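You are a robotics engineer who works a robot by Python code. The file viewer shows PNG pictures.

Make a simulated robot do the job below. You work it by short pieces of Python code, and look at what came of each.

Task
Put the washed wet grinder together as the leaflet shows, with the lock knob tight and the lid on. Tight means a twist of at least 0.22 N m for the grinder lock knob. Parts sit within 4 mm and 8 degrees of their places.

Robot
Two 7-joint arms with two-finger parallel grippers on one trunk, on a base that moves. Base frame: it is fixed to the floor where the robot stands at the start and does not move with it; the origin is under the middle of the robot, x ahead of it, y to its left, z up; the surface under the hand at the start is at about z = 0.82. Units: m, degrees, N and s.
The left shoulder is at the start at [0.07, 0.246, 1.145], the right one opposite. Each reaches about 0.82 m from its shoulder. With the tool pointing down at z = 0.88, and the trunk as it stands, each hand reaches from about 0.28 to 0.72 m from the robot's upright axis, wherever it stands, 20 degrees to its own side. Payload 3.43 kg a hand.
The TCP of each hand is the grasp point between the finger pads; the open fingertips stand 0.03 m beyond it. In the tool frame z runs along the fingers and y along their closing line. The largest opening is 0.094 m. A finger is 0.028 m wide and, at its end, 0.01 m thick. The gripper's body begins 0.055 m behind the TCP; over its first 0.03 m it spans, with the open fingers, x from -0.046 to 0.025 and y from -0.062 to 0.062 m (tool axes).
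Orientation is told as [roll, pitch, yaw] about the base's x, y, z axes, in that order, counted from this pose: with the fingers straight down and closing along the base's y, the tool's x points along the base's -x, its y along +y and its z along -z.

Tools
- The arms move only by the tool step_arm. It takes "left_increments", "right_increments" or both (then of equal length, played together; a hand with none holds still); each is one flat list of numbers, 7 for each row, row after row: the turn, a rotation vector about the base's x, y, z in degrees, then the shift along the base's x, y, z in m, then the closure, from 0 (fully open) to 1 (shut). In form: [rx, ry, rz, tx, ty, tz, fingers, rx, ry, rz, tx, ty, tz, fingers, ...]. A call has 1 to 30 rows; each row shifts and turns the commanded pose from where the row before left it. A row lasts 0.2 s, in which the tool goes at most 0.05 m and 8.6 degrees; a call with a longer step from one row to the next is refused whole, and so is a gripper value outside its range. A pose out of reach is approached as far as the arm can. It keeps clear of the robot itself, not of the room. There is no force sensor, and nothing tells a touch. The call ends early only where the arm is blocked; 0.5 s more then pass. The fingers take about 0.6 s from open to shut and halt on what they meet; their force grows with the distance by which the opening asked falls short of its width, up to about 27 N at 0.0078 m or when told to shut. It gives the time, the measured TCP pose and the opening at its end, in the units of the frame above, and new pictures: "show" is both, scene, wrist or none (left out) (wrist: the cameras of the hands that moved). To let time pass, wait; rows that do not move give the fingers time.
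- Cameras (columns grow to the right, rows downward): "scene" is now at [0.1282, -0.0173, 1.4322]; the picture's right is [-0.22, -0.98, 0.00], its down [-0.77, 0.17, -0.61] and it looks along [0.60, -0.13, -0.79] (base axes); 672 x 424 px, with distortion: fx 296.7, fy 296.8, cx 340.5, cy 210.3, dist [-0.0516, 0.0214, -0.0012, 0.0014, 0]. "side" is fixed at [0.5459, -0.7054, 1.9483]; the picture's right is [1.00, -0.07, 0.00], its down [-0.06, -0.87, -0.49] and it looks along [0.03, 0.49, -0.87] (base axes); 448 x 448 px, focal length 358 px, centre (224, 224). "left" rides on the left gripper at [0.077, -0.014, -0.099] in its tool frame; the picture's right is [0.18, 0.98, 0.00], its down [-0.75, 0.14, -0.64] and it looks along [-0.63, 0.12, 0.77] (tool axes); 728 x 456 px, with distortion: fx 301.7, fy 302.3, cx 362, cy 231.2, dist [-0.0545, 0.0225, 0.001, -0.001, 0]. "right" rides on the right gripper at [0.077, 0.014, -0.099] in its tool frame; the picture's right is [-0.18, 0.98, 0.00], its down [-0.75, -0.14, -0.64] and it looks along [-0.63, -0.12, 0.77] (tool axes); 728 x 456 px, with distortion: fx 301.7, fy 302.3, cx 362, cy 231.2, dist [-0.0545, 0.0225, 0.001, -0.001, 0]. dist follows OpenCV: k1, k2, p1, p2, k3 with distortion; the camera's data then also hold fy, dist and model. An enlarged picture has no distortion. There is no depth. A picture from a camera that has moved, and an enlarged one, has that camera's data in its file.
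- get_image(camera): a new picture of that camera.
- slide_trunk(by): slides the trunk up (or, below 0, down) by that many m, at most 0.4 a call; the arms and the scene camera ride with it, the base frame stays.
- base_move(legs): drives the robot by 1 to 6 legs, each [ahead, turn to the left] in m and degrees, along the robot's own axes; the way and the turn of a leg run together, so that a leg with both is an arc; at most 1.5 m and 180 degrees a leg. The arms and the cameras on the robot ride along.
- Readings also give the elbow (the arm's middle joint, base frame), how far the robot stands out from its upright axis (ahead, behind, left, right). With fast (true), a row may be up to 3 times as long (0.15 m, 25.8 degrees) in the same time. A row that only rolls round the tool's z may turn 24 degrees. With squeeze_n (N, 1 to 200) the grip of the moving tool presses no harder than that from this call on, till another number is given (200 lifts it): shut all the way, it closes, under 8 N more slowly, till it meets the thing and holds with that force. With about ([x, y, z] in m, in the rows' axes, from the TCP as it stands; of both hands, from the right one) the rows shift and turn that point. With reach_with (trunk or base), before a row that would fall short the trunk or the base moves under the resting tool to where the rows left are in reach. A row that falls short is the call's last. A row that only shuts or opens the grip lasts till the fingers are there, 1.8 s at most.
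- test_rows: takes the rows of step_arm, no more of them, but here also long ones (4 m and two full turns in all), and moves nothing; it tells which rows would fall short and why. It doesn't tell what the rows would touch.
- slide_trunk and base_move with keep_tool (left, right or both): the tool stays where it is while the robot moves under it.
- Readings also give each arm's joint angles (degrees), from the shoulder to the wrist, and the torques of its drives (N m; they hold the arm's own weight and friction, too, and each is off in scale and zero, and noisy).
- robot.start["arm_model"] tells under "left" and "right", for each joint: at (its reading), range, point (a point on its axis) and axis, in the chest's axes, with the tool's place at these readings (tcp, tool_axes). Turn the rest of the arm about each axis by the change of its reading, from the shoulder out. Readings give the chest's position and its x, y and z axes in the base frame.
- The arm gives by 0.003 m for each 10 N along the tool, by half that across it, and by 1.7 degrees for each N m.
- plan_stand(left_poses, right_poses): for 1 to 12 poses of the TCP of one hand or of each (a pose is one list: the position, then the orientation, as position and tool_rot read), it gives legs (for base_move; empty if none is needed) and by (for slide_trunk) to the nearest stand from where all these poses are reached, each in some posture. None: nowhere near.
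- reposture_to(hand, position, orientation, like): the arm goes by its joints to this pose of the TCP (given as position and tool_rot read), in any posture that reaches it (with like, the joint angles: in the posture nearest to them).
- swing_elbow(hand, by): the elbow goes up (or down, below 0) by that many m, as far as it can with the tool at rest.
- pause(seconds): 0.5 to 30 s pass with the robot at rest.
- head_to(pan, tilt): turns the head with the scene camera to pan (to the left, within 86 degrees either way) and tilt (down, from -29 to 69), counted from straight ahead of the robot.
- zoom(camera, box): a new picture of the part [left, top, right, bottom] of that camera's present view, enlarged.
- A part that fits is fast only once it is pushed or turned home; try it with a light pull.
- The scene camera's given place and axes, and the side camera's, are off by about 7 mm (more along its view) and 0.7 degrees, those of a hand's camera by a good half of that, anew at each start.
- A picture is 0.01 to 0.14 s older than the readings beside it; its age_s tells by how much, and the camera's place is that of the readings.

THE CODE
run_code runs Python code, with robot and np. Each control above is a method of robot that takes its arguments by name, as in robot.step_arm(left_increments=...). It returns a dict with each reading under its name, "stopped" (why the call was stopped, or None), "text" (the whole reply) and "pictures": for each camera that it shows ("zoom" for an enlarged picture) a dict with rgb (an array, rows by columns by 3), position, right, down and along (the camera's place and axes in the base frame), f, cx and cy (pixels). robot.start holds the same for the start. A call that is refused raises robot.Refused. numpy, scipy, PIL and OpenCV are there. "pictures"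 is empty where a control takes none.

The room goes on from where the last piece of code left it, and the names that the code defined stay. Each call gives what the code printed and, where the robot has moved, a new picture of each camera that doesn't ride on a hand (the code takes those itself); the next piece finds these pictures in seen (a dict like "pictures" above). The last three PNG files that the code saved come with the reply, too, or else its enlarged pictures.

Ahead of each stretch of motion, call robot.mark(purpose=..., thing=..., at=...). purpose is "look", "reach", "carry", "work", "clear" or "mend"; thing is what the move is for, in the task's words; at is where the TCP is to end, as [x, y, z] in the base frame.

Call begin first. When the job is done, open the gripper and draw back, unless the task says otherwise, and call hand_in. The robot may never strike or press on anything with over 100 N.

Request:
begin()

```text
The code runs in /workdir/runs/start0.
clock: 0.0
left_position: [0.4711, 0.1729, 1.2115]
left_tool_rot: [0.0, 0.0, 0.1]
left_width: 0.0937
left_joint angles: [157.6, 27.0, 41.7, 90.7, 0.0, -108.1, 71.4]
left_joint torques: [12.08, -1.79, 4.99, -6.04, 0.1, 0.06, 0.02]
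left_elbow: [0.1944, 0.3598, 1.3807]
right_position: [0.3689, -0.2116, 1.1317]
right_tool_rot: [0.0, -0.1, 0.1]
right_width: 0.0941
right_joint angles: [167.5, 49.5, 38.9, 123.8, -14.7, -100.9, 81.2]
right_joint torques: [7.75, -4.1, 5.68, -5.62, 0.04, -0.02, -0.02]
right_elbow: [0.1376, -0.4571, 1.3362]
trunk travel left (down, up): [-0.725, 0.115]
robot x, y, heading: [-0.0024, -0.0001, -0.1]
stands out: [0.527, 0.272, 0.439, 0.532]
chest position: [0.0005, -0.0008, 1.1445]
chest axes: [[1.0, 0.0, -0.0001], [0.0, 1.0, 0.0], [0.0001, 0.0, 1.0]]
head pan, tilt: [-12.4, 52.3]
at 0 s; pictures: scene, side
```

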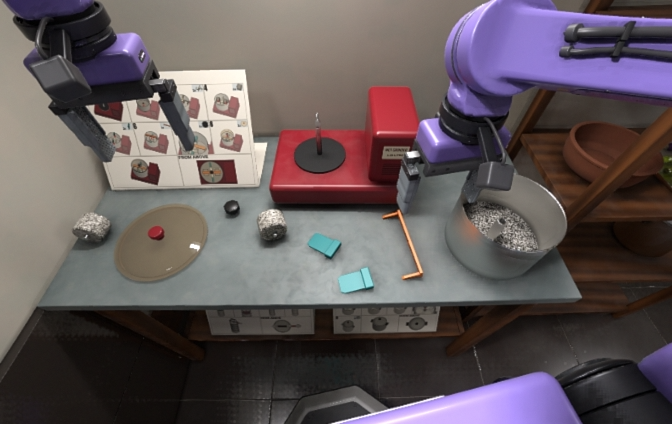

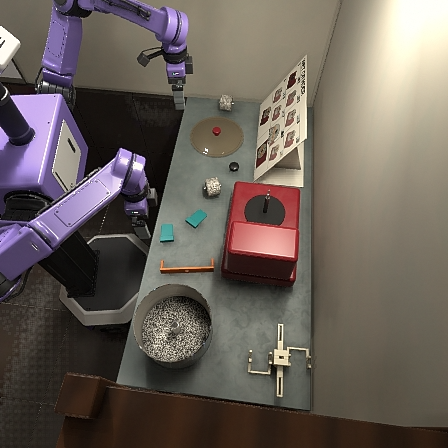

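```python
from PIL import Image
import json
print(robot.start.keys())
print(robot.start['text'])
print(robot.start['arm_model'])
def sv(p,n):
    Image.fromarray(np.asarray(p['rgb']).astype(np.uint8)).save(n)
r=robot.zoom(camera='scene',box=[80,60,280,200]); sv(r['pictures']['zoom'],'z1.png')
print(r['text']); print({k:v for k,v in r['pictures']['zoom'].items() if k!='rgb'}, r['pictures']['zoom']['rgb'].shape)
r=robot.zoom(camera='side',box=[220,50,350,190]); sv(r['pictures']['zoom'],'z2.png')
r=robot.zoom(camera='scene',box=[195,290,445,350]); sv(r['pictures']['zoom'],'z3.png')
```

```text
dict_keys(['stopped', 'text', 'clock', 'left_position', 'left_tool_rot', 'left_width', 'left_joint angles', 'left_joint torques', 'left_elbow', 'right_position', 'right_tool_rot', 'right_width', 'right_joint angles', 'right_joint torques', 'right_elbow', 'trunk travel left (down, up)', 'robot x, y, heading', 'stands out', 'chest position', 'chest axes', 'head pan, tilt', 'pictures', 'arm_model'])
clock: 0.0
left_position: [0.4711, 0.1729, 1.2115]
left_tool_rot: [0.0, 0.0, 0.1]
left_width: 0.0937
left_joint angles: [157.6, 27.0, 41.7, 90.7, 0.0, -108.1, 71.4]
left_joint torques: [12.08, -1.79, 4.99, -6.04, 0.1, 0.06, 0.02]
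left_elbow: [0.1944, 0.3598, 1.3807]
right_position: [0.3689, -0.2116, 1.1317]
right_tool_rot: [0.0, -0.1, 0.1]
right_width: 0.0941
right_joint angles: [167.5, 49.5, 38.9, 123.8, -14.7, -100.9, 81.2]
right_joint torques: [7.75, -4.1, 5.68, -5.62, 0.04, -0.02, -0.02]
right_elbow: [0.1376, -0.4571, 1.3362]
trunk travel left (down, up): [-0.725, 0.115]
robot x, y, heading: [-0.0024, -0.0001, -0.1]
stands out: [0.527, 0.272, 0.439, 0.532]
chest position: [0.0005, -0.0008, 1.1445]
chest axes: [[1.0, 0.0, -0.0001], [0.0, 1.0, 0.0], [0.0001, 0.0, 1.0]]
head pan, tilt: [-12.4, 52.3]
{'left': {'at': [157.57, 26.98, 41.67, 90.73, 0.02, -108.07, 71.38], 'range': [[-66.0, 170.0], [-23.0, 147.0], [-147.0, 147.0], [2.0, 144.0], [-164.0, 164.0], [-164.0, 164.0], [-172.0, 172.0]], 'point': [[0.0699, 0.1771, 0.0001], [0.0699, 0.2463, 0.0001], [0.0994, 0.2857, 0.0716], [0.1922, 0.3601, 0.2384], [0.2883, 0.3093, 0.261], [0.4705, 0.1733, 0.2573], [0.4706, 0.1733, 0.2023]], 'axis': [[0.0, -1.0, 0.0], [-0.9244, 0.0, 0.3815], [-0.34, -0.4538, -0.8237], [0.4853, 0.6656, -0.567], [-0.8012, 0.5982, 0.0165], [-0.8209, -0.277, 0.4995], [-0.001, 0.0004, 1.0]], 'slides': [False, False, False, False, False, False, False], 'tcp': [0.4707, 0.1732, 0.0673], 'tool_axes': [[-1.0, -0.001, -0.001], [-0.001, 1.0, -0.0004], [0.001, -0.0004, -1.0]]}, 'right': {'at': [167.49, 49.48, 38.91, 123.85, -14.67, -100.95, 81.2], 'range': [[-66.0, 170.0], [-23.0, 147.0], [-147.0, 147.0], [2.0, 144.0], [-164.0, 164.0], [-164.0, 164.0], [-172.0, 172.0]], 'point': [[0.0699, -0.177, 0.0001], [0.0699, -0.2462, 0.0001], [0.0821, -0.3123, 0.0552], [0.1362, -0.4542, 0.1926], [0.2223, -0.3846, 0.2018], [0.3675, -0.2112, 0.1776], [0.3676, -0.2112, 0.1226]], 'axis': [[0.0, -1.0, 0.0], [0.9763, 0.0, -0.2166], [0.1407, -0.7602, 0.6343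], [-0.4851, 0.5055, 0.7135], [0.6384, 0.7623, -0.1061], [0.8568, -0.1308, -0.4988], [0.0017, 0.0008, -1.0]], 'slides': [False, False, False, False, False, False, False], 'tcp': [0.3678, -0.2111, -0.0124], 'tool_axes': [[-1.0, -0.0015, -0.0017], [-0.0015, 1.0, 0.0008], [0.0017, 0.0008, -1.0]]}}
2.92 times; it has an f, cx and cy of its own
{'position': array([ 0.1282, -0.0173,  1.4322]), 'right': array([-0.2153, -0.9765,  0.    ]), 'down': array([-0.7725,  0.1703, -0.6118]), 'along': array([ 0.5974, -0.1317, -0.791 ]), 'f': 867.0, 'cx': 818.5, 'cy': 452.4, 'age_s': 0.05} (422, 672, 3)
at 0 s; pictures: z1.png, z2.png, z3.png
```

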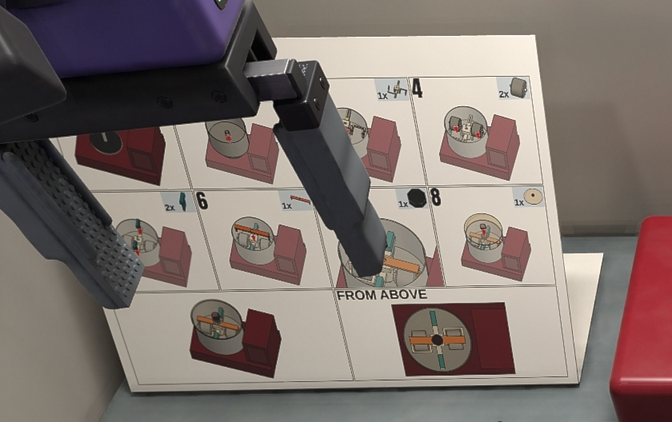

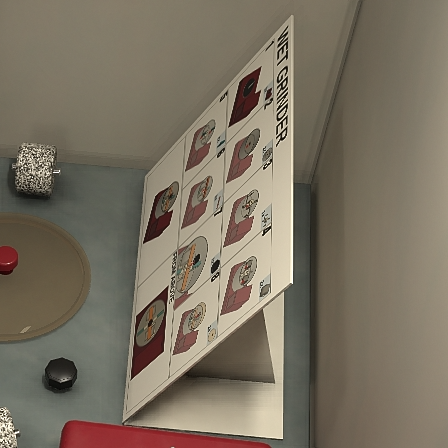

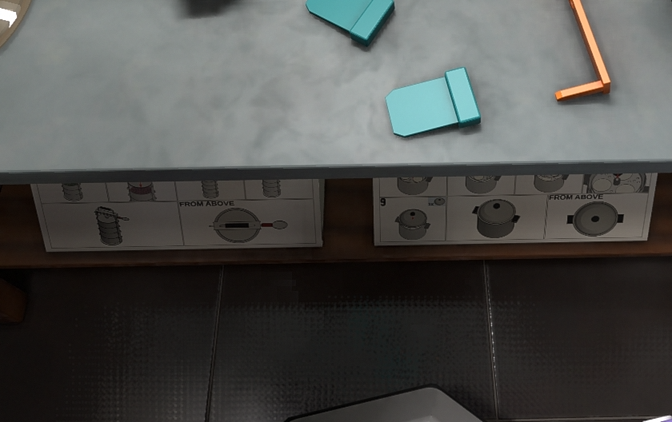

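```python
r=robot.get_image(camera='left'); L0=r['pictures']['left']; sv(L0,'l.png')
print({k:v for k,v in L0.items() if k!='rgb'})
r=robot.get_image(camera='right'); R0=r['pictures']['right']; sv(R0,'r.png')
print({k:v for k,v in R0.items() if k!='rgb'})
print({k:v for k,v in robot.start['pictures']['side'].items() if k!='rgb'})
```

```text
{'position': array([0.3942, 0.1586, 1.3101]), 'right': array([-1.847e-01,  9.828e-01,  8.000e-04]), 'down': array([0.7531, 0.141 , 0.6427]), 'along': array([ 0.6315,  0.1193, -0.7662]), 'f': 301.7, 'cx': 362.0, 'cy': 231.2, 'fy': 302.3, 'dist': array([-0.0545,  0.0225,  0.001 , -0.001 ,  0.    ]), 'model': 'radial', 'age_s': 0.04}
{'position': array([ 0.2905, -0.1973,  1.2328]), 'right': array([0.1829, 0.9831, 0.0024]), 'down': array([ 0.7522, -0.1416,  0.6436]), 'along': array([ 0.6331, -0.1159, -0.7654]), 'f': 301.7, 'cx': 362.0, 'cy': 231.2, 'fy': 302.3, 'dist': array([-0.0545,  0.0225,  0.001 , -0.001 ,  0.    ]), 'model': 'radial', 'age_s': 0.033}
{'position': array([ 0.5459, -0.7054,  1.9483]), 'right': array([ 0.9977, -0.0681,  0.    ]), 'down': array([-0.0594, -0.87  , -0.4895]), 'along': array([ 0.0333,  0.4884, -0.872 ]), 'f': 357.5, 'cx': 224.0, 'cy': 224.0, 'age_s': 0.06}
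at 0 s; pictures: l.png, r.png
```

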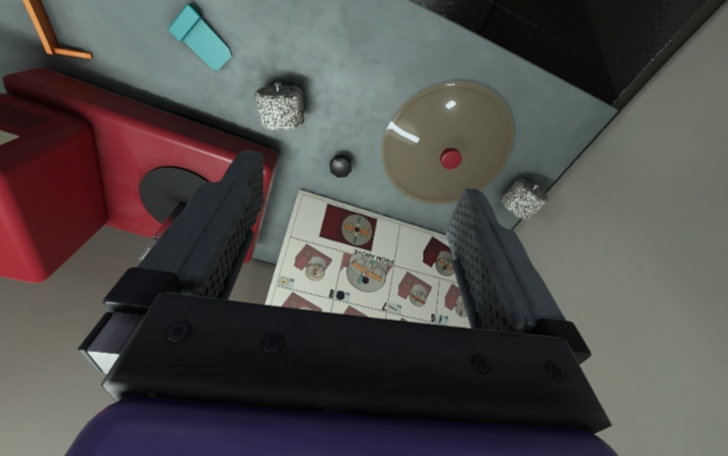

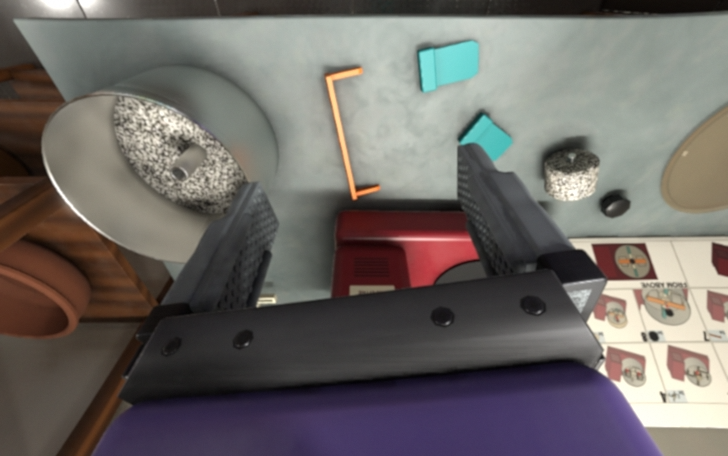

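```python
def zm(cam,box,n=None,rot=0):
    r=robot.zoom(camera=cam,box=[int(b) for b in box]); p=r['pictures']['zoom']
    if n:
        im=Image.fromarray(np.asarray(p['rgb']).astype(np.uint8))
        if rot: im=im.rotate(rot,expand=True)
        im.save(n)
    return p
zm('left',[275,190,475,325],'z1.png',180)
zm('right',[580,230,728,420],'z2.png',180)
zm('scene',[180,75,260,130],'z3.png')
```

```text
at 0 s; pictures: z1.png, z2.png, z3.png
```

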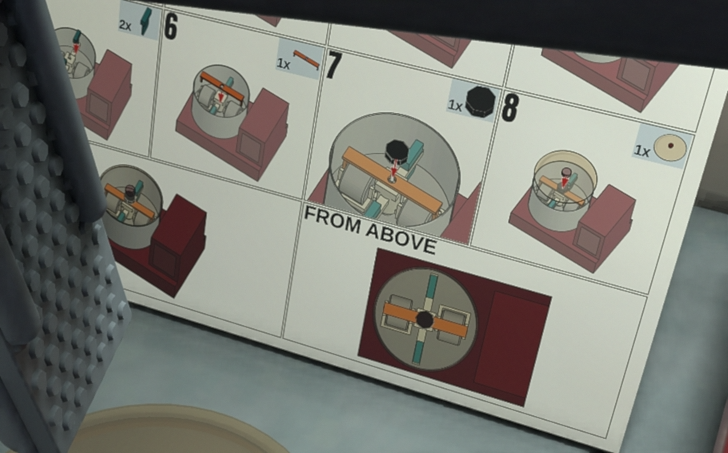

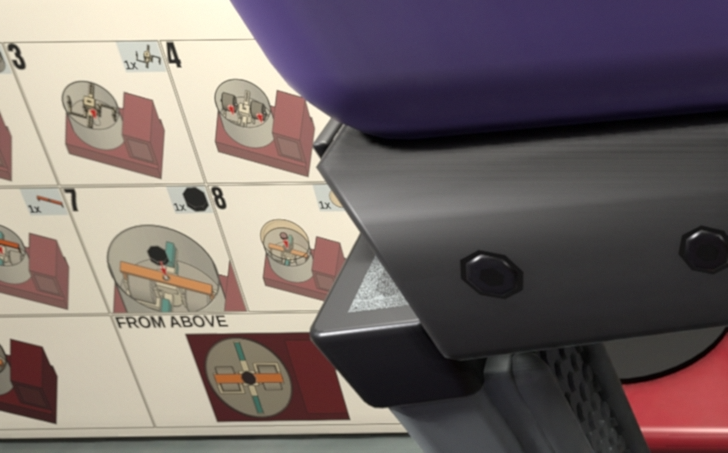

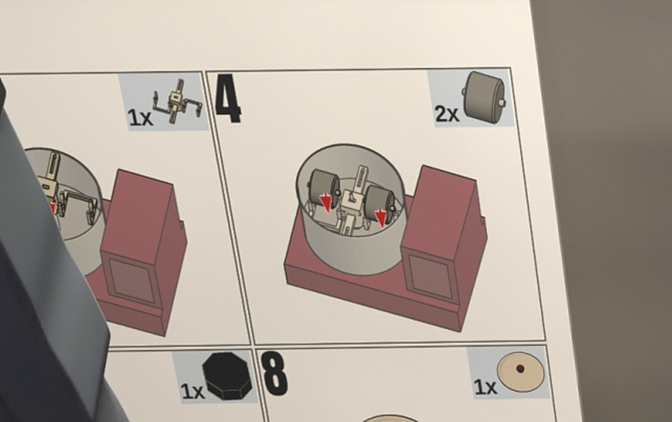

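```python
zm('left',[335,245,400,295],'z1.png',180)
zm('left',[325,200,395,250],'z2.png',180)
zm('side',[235,315,325,405],'z3.png')
```

```text
at 0 s; pictures: z1.png, z2.png, z3.png
```

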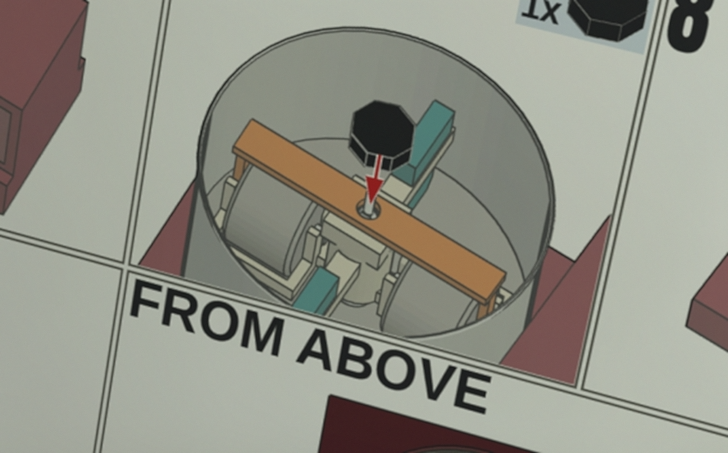

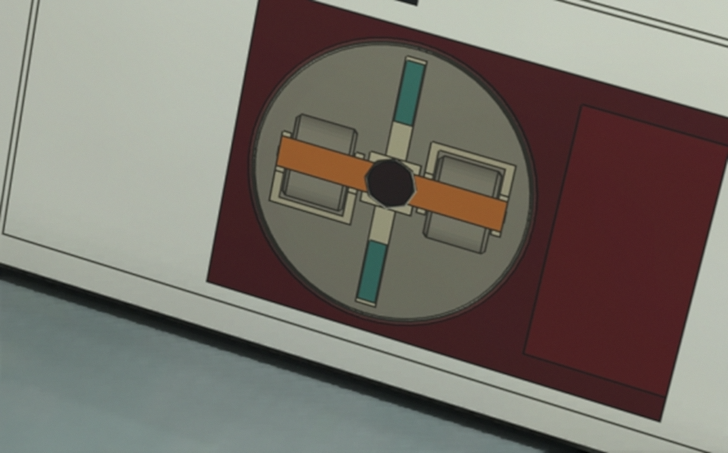

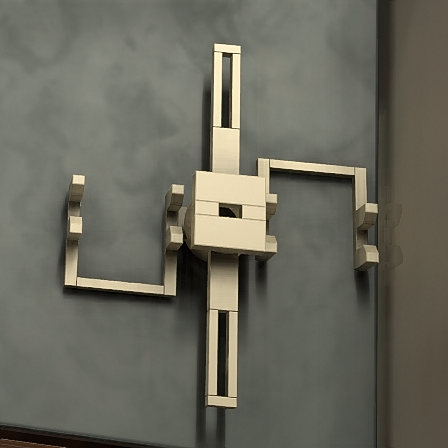

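```python
zm('side',[120,275,225,380],'z1.png')
zm('side',[210,175,320,290],'z2.png')
zm('side',[150,165,240,280],'z3.png')
```

```text
at 0 s; pictures: z1.png, z2.png, z3.png
```

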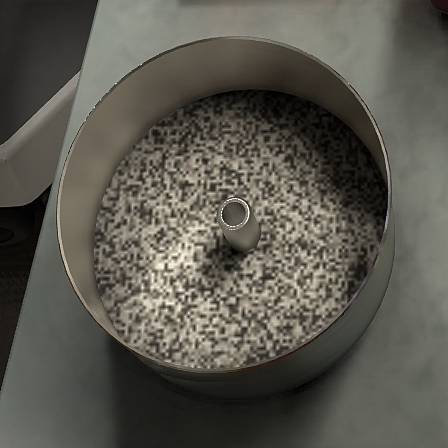

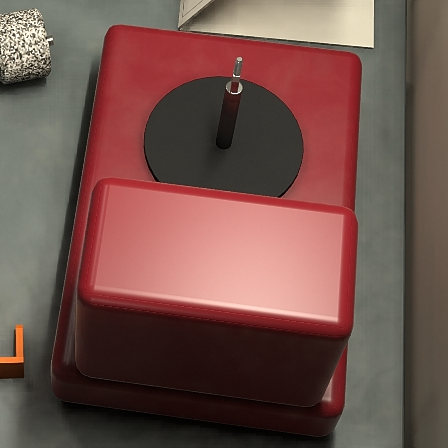

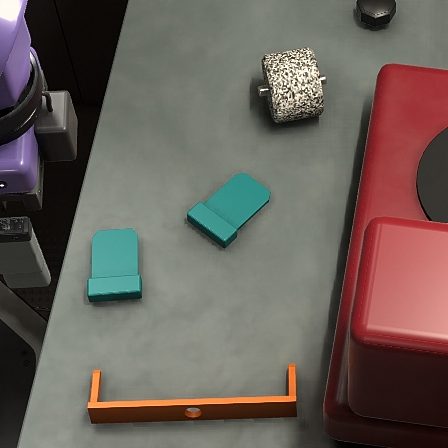

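```python
zm('scene',[265,80,425,210],'z1.png')
zm('scene',[430,165,580,290],'z2.png')
zm('scene',[290,200,440,300],'z3.png')
```

```text
at 0 s; pictures: z1.png, z2.png, z3.png
```

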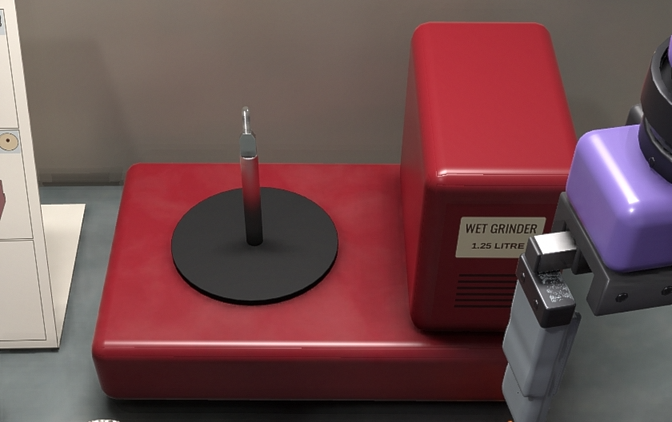

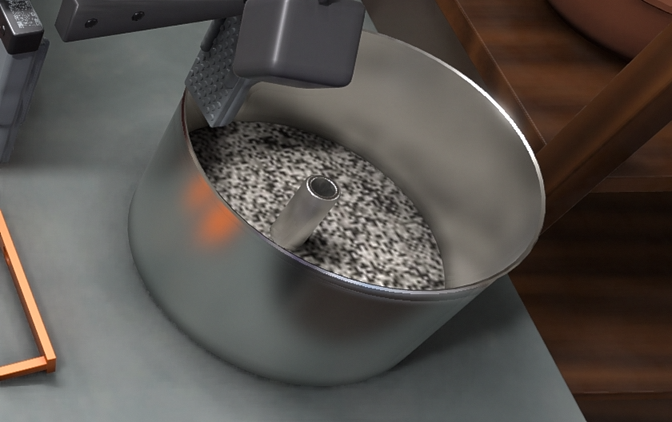

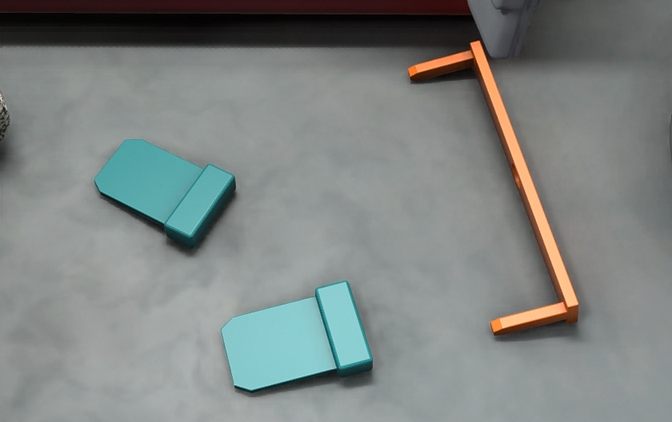

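```python
import cv2, pickle
from scipy.spatial.transform import Rotation as Rot
from scipy.optimize import least_squares
np.set_printoptions(precision=4,suppress=True,linewidth=150)
Z={}
def zk(key,cam,box,rot=0,save=True):
    p=zm(cam,box,key+'.png' if save else None,rot); p['cam']=cam; Z[key]=p; return p
def Rc(p):
    R=np.array([p['right'],p['down'],p['along']],float).T
    u,s,vt=np.linalg.svd(R); return u@vt
def Kc(p): return np.array([[p['f'],0,p['cx']],[0,p.get('fy',p['f']),p['cy']],[0,0,1.]])
def ray(p,uv):
    if p.get('dist') is not None:
        x=cv2.undistortPoints(np.array([[uv]],float),Kc(p),np.array(p['dist'],float))[0,0]
    else: x=[(uv[0]-p['cx'])/p['f'],(uv[1]-p['cy'])/p.get('fy',p['f'])]
    d=Rc(p)@np.array([x[0],x[1],1]); return np.array(p['position'],float),d/np.linalg.norm(d)
def onz(p,uv,z):
    o,d=ray(p,uv); return o+d*(z-o[2])/d[2]
def proj(p,X):
    X=np.atleast_2d(np.array(X,float)); c=(X-np.array(p['position']))@Rc(p)
    dist=np.array(p['dist'],float) if p.get('dist') is not None else np.zeros(5)
    uv,_=cv2.projectPoints(c.reshape(-1,1,3),np.zeros(3),np.zeros(3),Kc(p),dist); return uv.reshape(-1,2)
def tri(obs):
    A=np.zeros((3,3));b=np.zeros(3);rs=[ray(p,uv) for p,uv in obs]
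    for o,d in rs:
        M=np.eye(3)-np.outer(d,d);A+=M;b+=M@o
    X=np.linalg.solve(A,b); return X,np.array([np.linalg.norm(np.cross(X-o,d)) for o,d in rs])
zk('sp_sc','scene',[275,105,365,175])
zk('sp_sd','side',[237,180,297,240])
zk('sp_l','left',[125,160,225,270])
```

```text
at 0 s; pictures: sp_sc.png, sp_sd.png, sp_l.png
```

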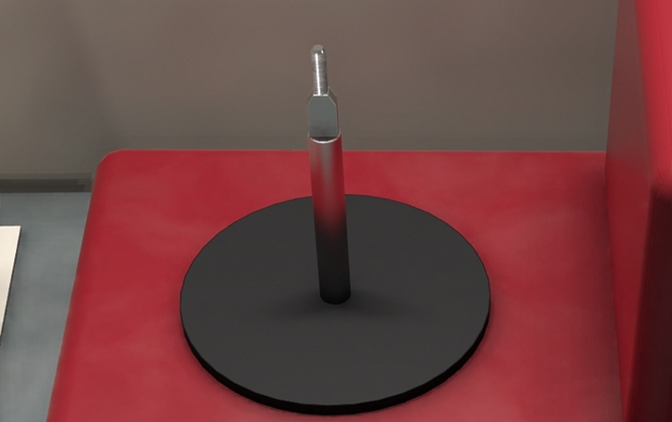

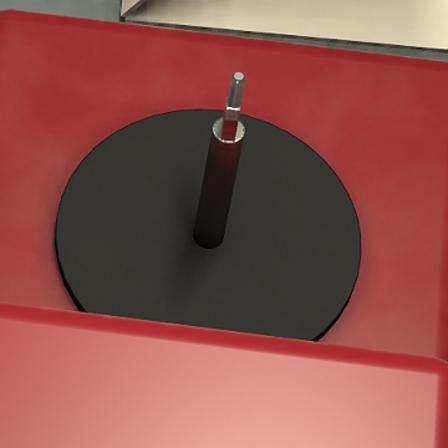

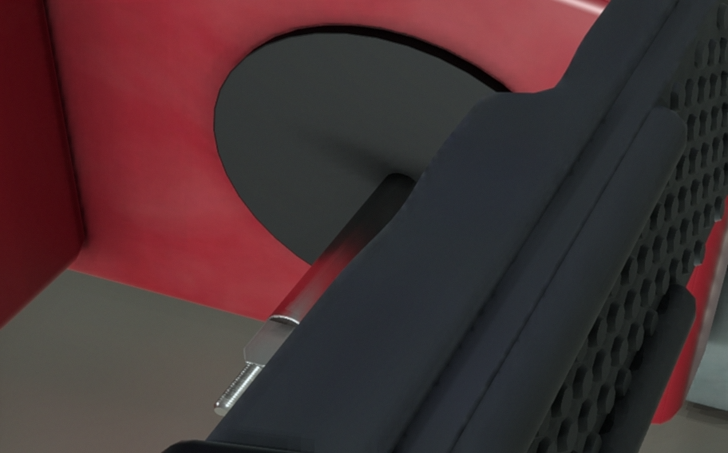

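```python
zk('w_sc','scene',[295,225,385,300])
zk('w_sd','side',[153,195,213,255])
zk('w_r','right',[400,30,530,170])
```

```text
at 0 s; pictures: w_sc.png, w_sd.png, w_r.png
```

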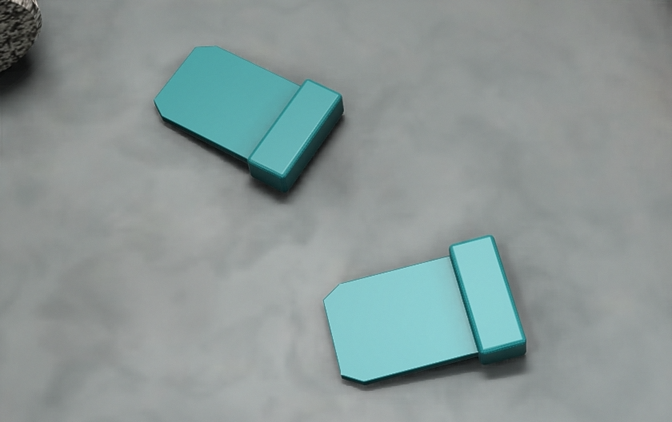

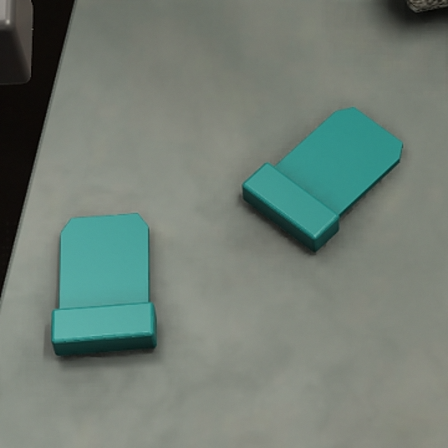

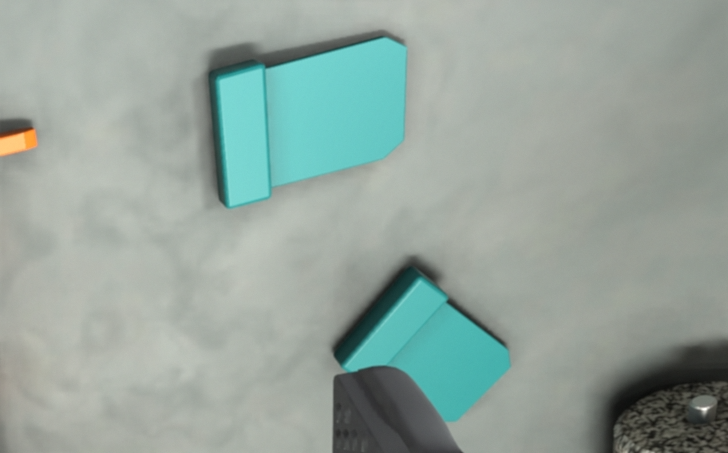

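```python
zk('s_sc','scene',[215,190,300,245])
zk('s_sd','side',[195,150,247,202])
zk('s_r','right',[535,140,645,225])
```

```text
at 0 s; pictures: s_sc.png, s_sd.png, s_r.png
```

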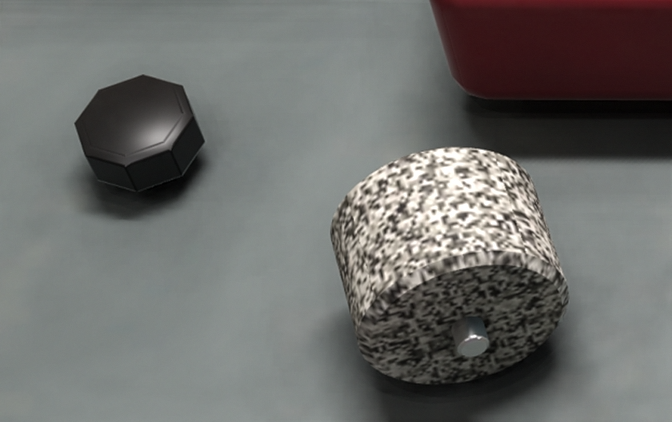

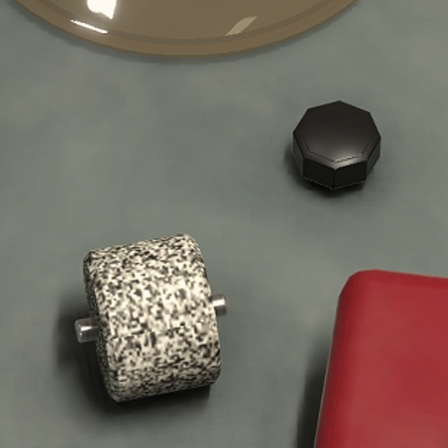

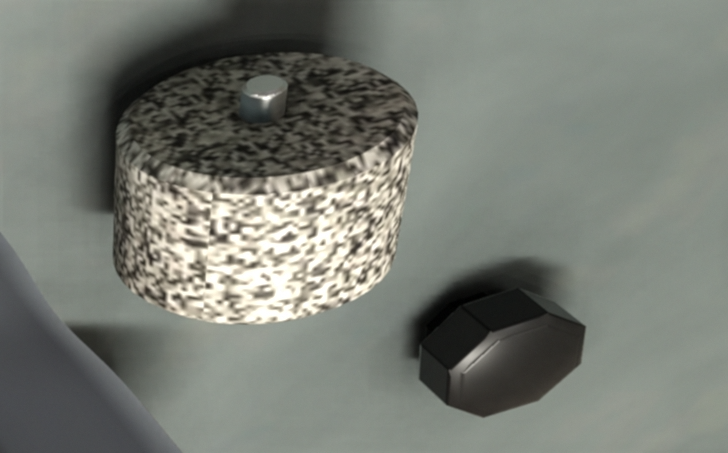

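```python
zk('s_l','left',[245,70,365,185])
zk('w_l','left',[150,0,250,75])
zk('lid_l','left',[375,70,560,230])
```

```text
at 0 s; pictures: s_l.png, w_l.png, lid_l.png
```

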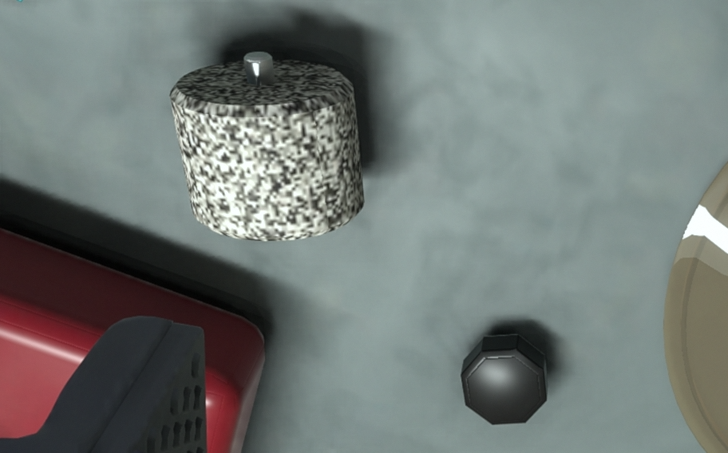

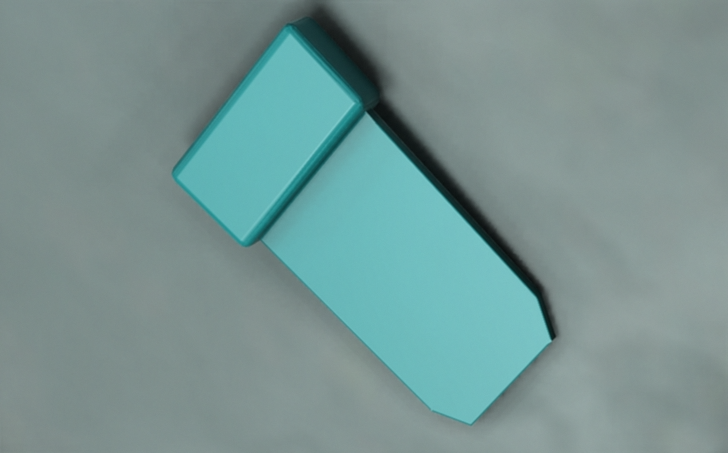

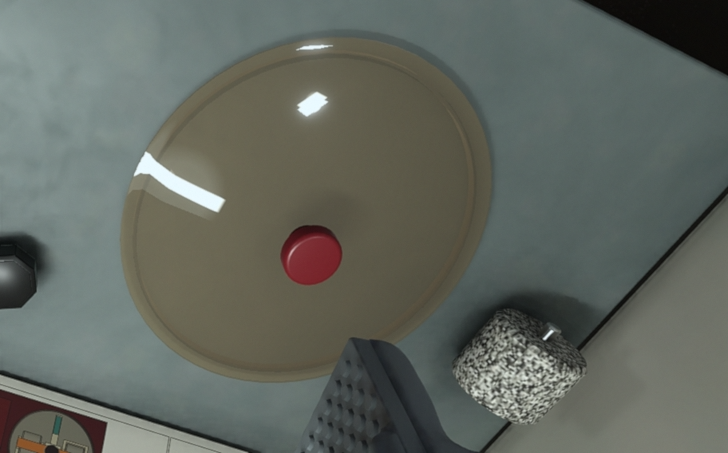

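```python
zk('lid_sc','scene',[65,195,215,290])
zk('lid_sd','side',[182,88,254,160])
zk('s2_l','left',[490,170,560,230])
```

```text
at 0 s; pictures: lid_sc.png, lid_sd.png, s2_l.png
```

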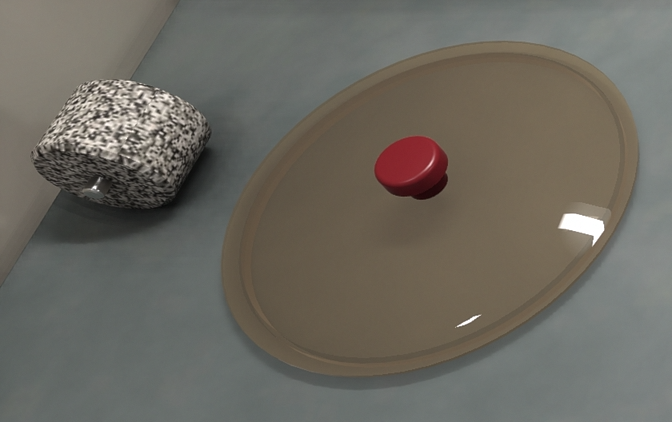

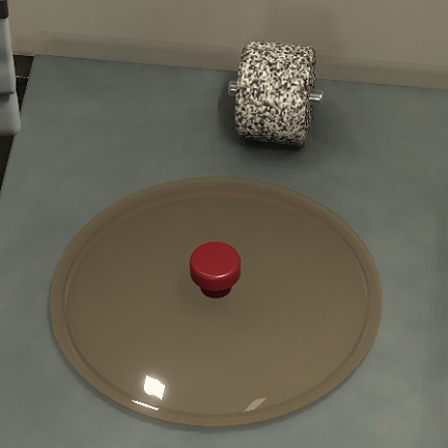

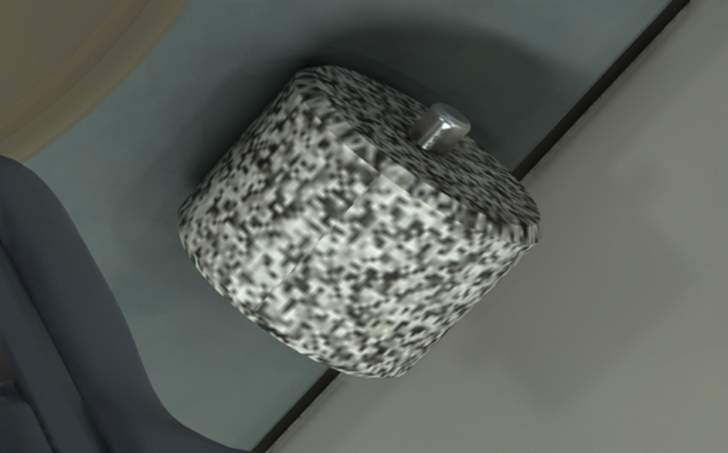

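```python
zk('b_sc','scene',[360,200,450,290])
zk('b_sd','side',[155,235,220,300])
zk('b_r','right',[290,55,420,210])
```

```text
at 0 s; pictures: b_sc.png, b_sd.png, b_r.png
```

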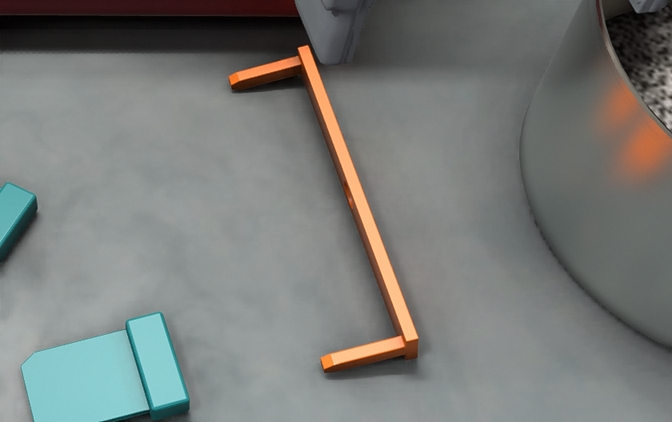

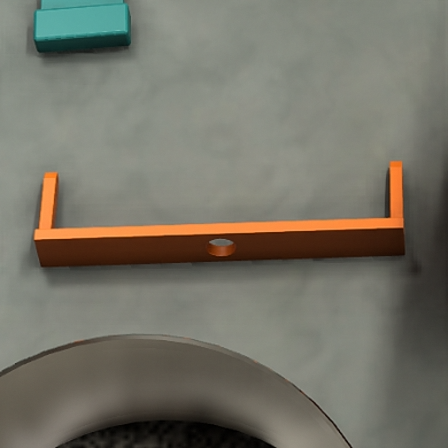

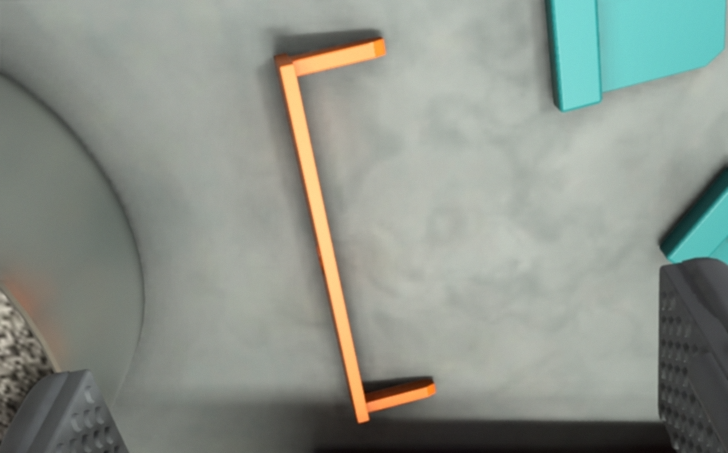

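```python
zk('d_r','right',[30,55,290,275])
zk('d_sc','scene',[430,165,580,290])
zk('d_sd','side',[125,278,222,375])
```

```text
at 0 s; pictures: d_r.png, d_sc.png, d_sd.png
```

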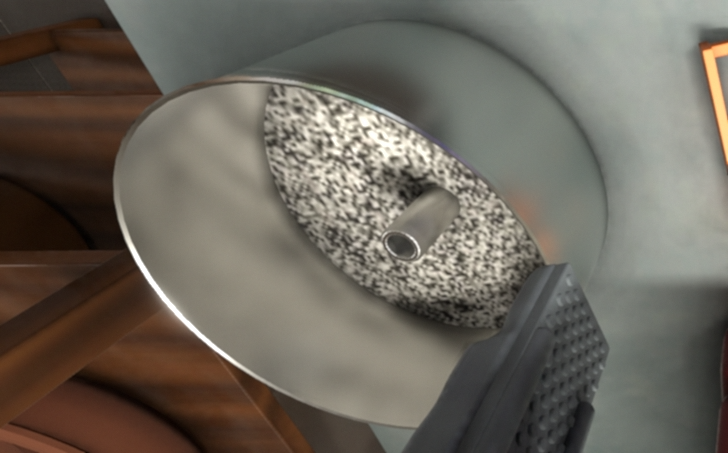

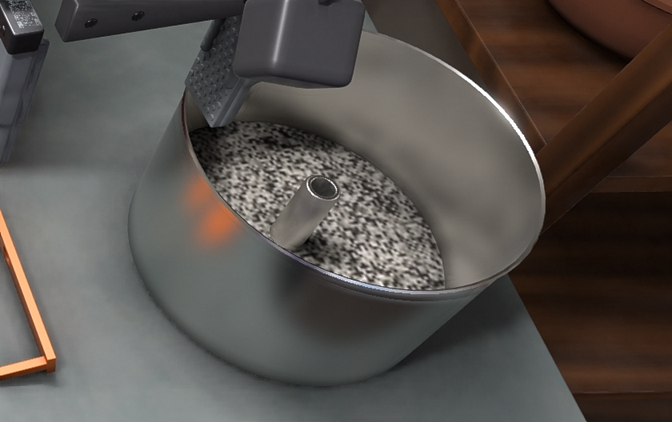

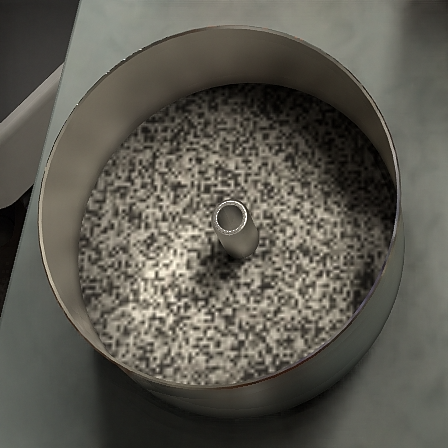

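```python
zk('h_sd','side',[242,320,322,400])
zk('lf_sd','side',[255,65,315,170])
zk('lf_sc','scene',[100,90,190,190])
```

```text
at 0 s; pictures: h_sd.png, lf_sd.png, lf_sc.png
```

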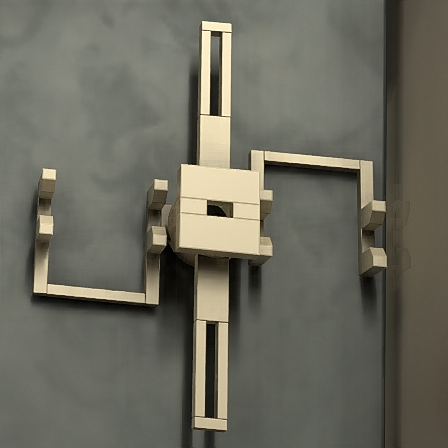

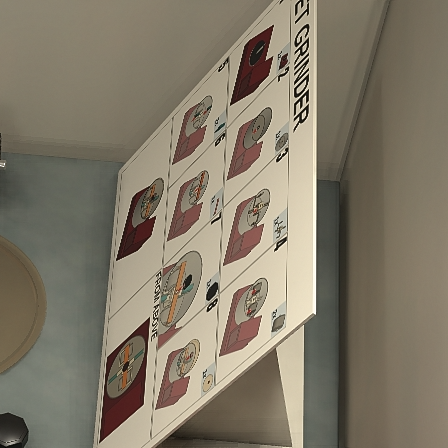

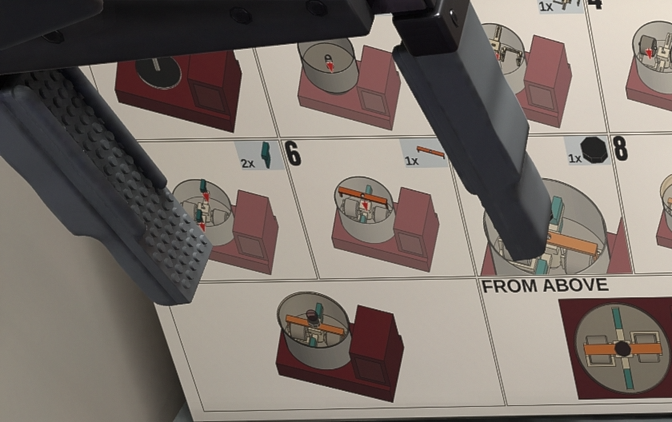

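```python
OBS=[]  # (pointname, zoomkey, uv)
def ob(name,**kw):
    for k,v in kw.items(): OBS.append((name,k,np.array(v,float)))
ob('wA_fs',w_sc=(340,283),w_sd=(148,225),w_r=(384,160))
ob('wA_ft',w_sc=(323,300),w_sd=(135,213),w_r=(405,140))
ob('wA_nt',w_sc=(341,375),w_sd=(71,217),w_r=(406,46))
ob('wA_ns',w_sc=(364,382),w_sd=(61,232),w_r=(386,37))
ob('wB_fs',w_sc=(219,46),w_sd=(401,160),w_l=(433,410))
ob('wB_ft',w_sc=(195,47),w_sd=(403,143),w_l=(471,424),w_r=(456,420))
ob('wB_nt',w_sc=(154,98),w_sd=(355,107),w_l=(551,341),w_r=(510,365))
ob('wB_ns',w_sc=(162,117),w_sd=(335,111),w_l=(537,296),w_r=(508,349))
ob('knob',s_sc=(134,113),s_sd=(337,133),s_l=(504,387),s_r=(517,365))
ob('s1_pn',s_sc=(473,346),s_r=(264,84),s_l=(258,57),s_sd=(78,331))
ob('lid',lid_sc=(409,160),lid_sd=(215,260),lid_l=(311,258))
ob('sp_top',sp_sc=(317,48),sp_sd=(238,76),sp_l=(221,411))
ob('tube',d_sc=(322,187),d_sd=(231,217),d_r=(401,245))
ob('bar_f',b_sc=(303,46),b_sd=(403,222),b_r=(363,421))
ob('bar_n',b_sc=(411,340),b_sd=(35,235),b_r=(285,64))
ob('s2_pn',lid_sc=(92,194),lid_sd=(231,88),s2_l=(450,115))
CAMS=['scene','side','left','right']
COR={c:np.zeros(6) for c in CAMS}
def cor(p,c=None):
    c=COR[p['cam']] if c is None else c
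    R=Rc(p); q=dict(p); R2=R@Rot.from_rotvec(c[3:6]).as_matrix()
    q['position']=np.array(p['position'])+R@c[:3]; q['right'],q['down'],q['along']=R2.T
    return q
def pj(p,X):
    c=(np.atleast_2d(X)-p['position'])@np.array([p['right'],p['down'],p['along']]).T
    if p.get('dist') is not None: return proj(p,X)
    return np.stack([c[:,0]/c[:,2]*p['f']+p['cx'],c[:,1]/c[:,2]*p['f']+p['cy']],1)
PTS={}
def ba(verbose=True):
    names=sorted({o[0] for o in OBS})
    X0=np.array([tri([(cor(Z[k]),uv) for n,k,uv in OBS if n==nm])[0] for nm in names])
    sig={'scene':[.004,.004,.007]+[np.radians(.45)]*3,'side':[.004,.004,.007]+[np.radians(.45)]*3,'left':[.0025,.0025,.004]+[np.radians(.27)]*3,'right':[.0025,.0025,.004]+[np.radians(.27)]*3}
    def res(x):
        cs={c:x[6*i:6*i+6] for i,c in enumerate(CAMS)}; X=x[24:].reshape(-1,3); out=[]
        cache={}
        for n,k,uv in OBS:
            if k not in cache: cache[k]=cor(Z[k],cs[Z[k]['cam']])
            out+=list((pj(cache[k],X[names.index(n)])[0]-uv)/1.5)
        for c in CAMS: out+=list(cs[c]/np.array(sig[c]))
        return np.array(out)
    s=least_squares(res,np.r_[np.concatenate([COR[c] for c in CAMS]),X0.ravel()],loss='soft_l1',f_scale=2,x_scale=0.001)
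    for i,c in enumerate(CAMS): COR[c]=s.x[6*i:6*i+6]
    for n,X in zip(names,s.x[24:].reshape(-1,3)): PTS[n]=X
    r=res(s.x)[:2*len(OBS)].reshape(-1,2)*1.5
    if verbose:
        for c in CAMS: print(c,COR[c][:3]*1000,np.degrees(COR[c][3:]))
        for n in names: print(n,PTS[n],[(k,np.round(r[i],1).tolist()) for i,(m,k,uv) in enumerate(OBS) if m==n and np.abs(r[i]).max()>1.5])
        print('rms',np.sqrt((r**2).mean()))
ba()
```

```text
scene [ -2.2432  -4.2517 -11.0956] [-0.3175 -0.3257 -0.6751]
side [ 0.0775  1.4471 -0.8475] [-0.1134  0.1024 -0.3709]
left [-1.221  -1.0314  1.256 ] [-0.0132 -0.1384 -0.2497]
right [ 0.9934 -0.8413  0.1451] [-0.0375 -0.0253  0.552 ]
bar_f [ 0.5449 -0.2536  0.8447] []
bar_n [ 0.3685 -0.2488  0.8432] [('b_sc', [1.5, 0.4])]
knob [0.6455 0.1655 0.8458] [('s_sc', [-0.5, 3.4]), ('s_l', [-0.8, 1.6]), ('s_r', [-0.3, 1.5])]
lid [0.5866 0.3384 0.8625] []
s1_pn [0.5256 0.059  0.853 ] []
s2_pn [0.6078 0.5123 0.8503] []
sp_top [ 0.7297 -0.0832  1.0297] []
tube [ 0.4253 -0.45    0.9047] []
wA_fs [ 0.4074 -0.0747  0.8253] []
wA_ft [ 0.4016 -0.0669  0.8248] [('w_r', [-0.7, -1.7])]
wA_ns [ 0.3655 -0.0755  0.8242] []
wA_nt [ 0.3701 -0.0675  0.8237] []
wB_fs [ 0.5299 -0.0448  0.8229] []
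wB_ft [ 0.5311 -0.0351  0.8237] []
wB_ns [ 0.4987 -0.0156  0.8245] []
wB_nt [ 0.5082 -0.0133  0.8239] [('w_r', [-0.3, 1.6])]
rms 0.7172237589653253
at 0 s; pictures: none, as the robot has not moved
```

```python
def C(k): return cor(Z[k])
def T(**kw): 
    X,e=tri([(C(k),v) for k,v in kw.items()]); return X,np.round(e*1000,1)
S0=dict(robot.start['pictures']['scene']);S0['cam']='scene';Z['S0']=S0
D0=dict(robot.start['pictures']['side']);D0['cam']='side';Z['D0']=D0
L0['cam']='left';Z['L0']=L0;R0['cam']='right';Z['R0']=R0
print('table FR',T(S0=(581,296),R0=(13,19),D0=(118,378)))
print('table FL',T(S0=(37,305),L0=(617,110),D0=(189,97)))
print('table BR',onz(C('D0'),(311,408),.82),'BL',onz(C('D0'),(312,106),.82))
print('spindle base',T(sp_sc=(335,293),sp_sd=(208,237)))
print('shoulder',T(sp_sc=(324,134),sp_sd=(228,129),sp_l=(284,322)))
print('key top',T(sp_sc=(322,95),sp_sd=(233,108),sp_l=(254,362)))
def circ(key_pts,x0):
    def res(x):
        out=[]
        for k,pts in key_pts.items():
            for uv in pts:
                P=onz(C(k),uv,x[2]); out.append((np.hypot(*(P[:2]-x[:2]))-x[3])*1000)
        return out
    s=least_squares(res,x0); return s.x,np.round(s.fun,1)
print('rim',circ({'d_sc':[(183,120),(546,205),(410,298),(300,259),(470,79),(500,273)],'d_sd':[(38,210),(227,25),(400,190),(205,388),(100,78),(340,62)],'d_r':[(114,185),(240,74),(400,427),(200,337)]},[.425,-.45,.95,.11]))
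print('floor',circ({'d_sc':[(240,121),(400,192),(444,280),(330,143)],'d_sd':[(78,255),(245,83),(150,122),(330,107)],'d_r':[(264,130),(320,249),(470,327),(400,307)]},[.425,-.45,.84,.1]))
print('disc',circ({'sp_sc':[(180,295),(490,290),(335,405),(380,198),(280,201)],'sp_sd':[(57,230),(361,243),(190,109),(290,131)],'sp_l':[(214,120),(330,33),(280,246)]},[.73,-.08,.9,.06]))
print('tube',circ({'d_sc':[(305,187),(339,187),(322,173),(322,202)],'d_sd':[(214,217),(248,217),(231,200),(231,234)],'d_r':[(382,242),(420,248),(401,229),(401,262)]},[.425,-.45,.9,.01]))
for nm,uv in dict(top1=(216,22),bot=(210,420),l=(45,203),r=(376,232),hub=(219,207),hubTL=(181,165),hubTR=(255,170),hubBR=(256,254),hubBL=(178,248)).items():
    print(nm,[onz(C('h_sd'),uv,z) for z in (.84,.86,.88)])
```

```text
table FR (array([ 0.2496, -0.5742,  0.8308]), array([2.3, 1.8, 3.9]))
table FL (array([0.4726, 0.5973, 0.811 ]), array([1.5, 3.3, 2.1]))
table BR [ 0.7977 -0.6843  0.82  ] BL [1.0191 0.497  0.82  ]
spindle base (array([ 0.7306, -0.0839,  0.9017]), array([0.4, 0.4]))
shoulder (array([ 0.7289, -0.0837,  0.9891]), array([0.5, 1.2, 1.6]))
key top (array([ 0.7297, -0.0843,  1.0075]), array([0.6, 0.2, 0.6]))
rim (array([ 0.4244, -0.4499,  0.9547,  0.1081]), array([-0. , -0.1,  3.1, -1.4,  1.3, -2.1, -0.1, -0.3, -0.2, -0.2, -0.2,  0.5, -0.8,  0.9, -0.6,  0.3]))
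floor (array([ 0.4267, -0.452 ,  0.8406,  0.1076]), array([ 1.3, -0.9, -0.5, -1. ,  0.9,  1.2, -0.9, -1.5,  0.3,  0.3,  0.3,  0.6]))
disc (array([ 0.731 , -0.0834,  0.9016,  0.07  ]), array([-0.4,  0.3,  0.3, -0.6,  0.5, -0.3, -0.5, -0.2,  0.6, -0.5,  0.1,  0.5]))
tube (array([ 0.4255, -0.45  ,  0.9049,  0.0114]), array([ 0.4, -0.1,  1.5,  1.1, -0.8, -0.7, -0.9, -0.8, -0.3, -0.8,  0.9,  0.4]))
top1 [array([ 0.7416, -0.451 ,  0.84  ]), array([ 0.738 , -0.4557,  0.86  ]), array([ 0.7345, -0.4603,  0.88  ])]
bot [array([ 0.7108, -0.647 ,  0.84  ]), array([ 0.7079, -0.648 ,  0.86  ]), array([ 0.7049, -0.6491,  0.88  ])]
l [array([ 0.6385, -0.5391,  0.84  ]), array([ 0.6369, -0.5421,  0.86  ]), array([ 0.6352, -0.5451,  0.88  ])]
r [array([ 0.8098, -0.5642,  0.84  ]), array([ 0.805 , -0.5668,  0.86  ]), array([ 0.8003, -0.5694,  0.88  ])]
hub [array([ 0.7296, -0.5468,  0.84  ]), array([ 0.7263, -0.5497,  0.86  ]), array([ 0.723 , -0.5526,  0.88  ])]
hubTL [array([ 0.7125, -0.5245,  0.84  ]), array([ 0.7095, -0.5278,  0.86  ]), array([ 0.7064, -0.5311,  0.88  ])]
hubTR [array([ 0.7513, -0.5295,  0.84  ]), array([ 0.7476, -0.5327,  0.86  ]), array([ 0.7439, -0.5359,  0.88  ])]
hubBR [array([ 0.7455, -0.571 ,  0.84  ]), array([ 0.7419, -0.5734,  0.86  ]), array([ 0.7383, -0.5759,  0.88  ])]
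hubBL [array([ 0.7054, -0.5655,  0.84  ]), array([ 0.7026, -0.5681,  0.86  ]), array([ 0.6997, -0.5706,  0.88  ])]
at 0 s; pictures: none, as the robot has not moved
```

```python
zk('base_sd','side',[40,200,190,350])
zk('base_sc','scene',[170,280,490,424])
zk('shelf_sc','scene',[420,0,672,330])
```

```text
at 0 s; pictures: base_sd.png, base_sc.png, shelf_sc.png
```

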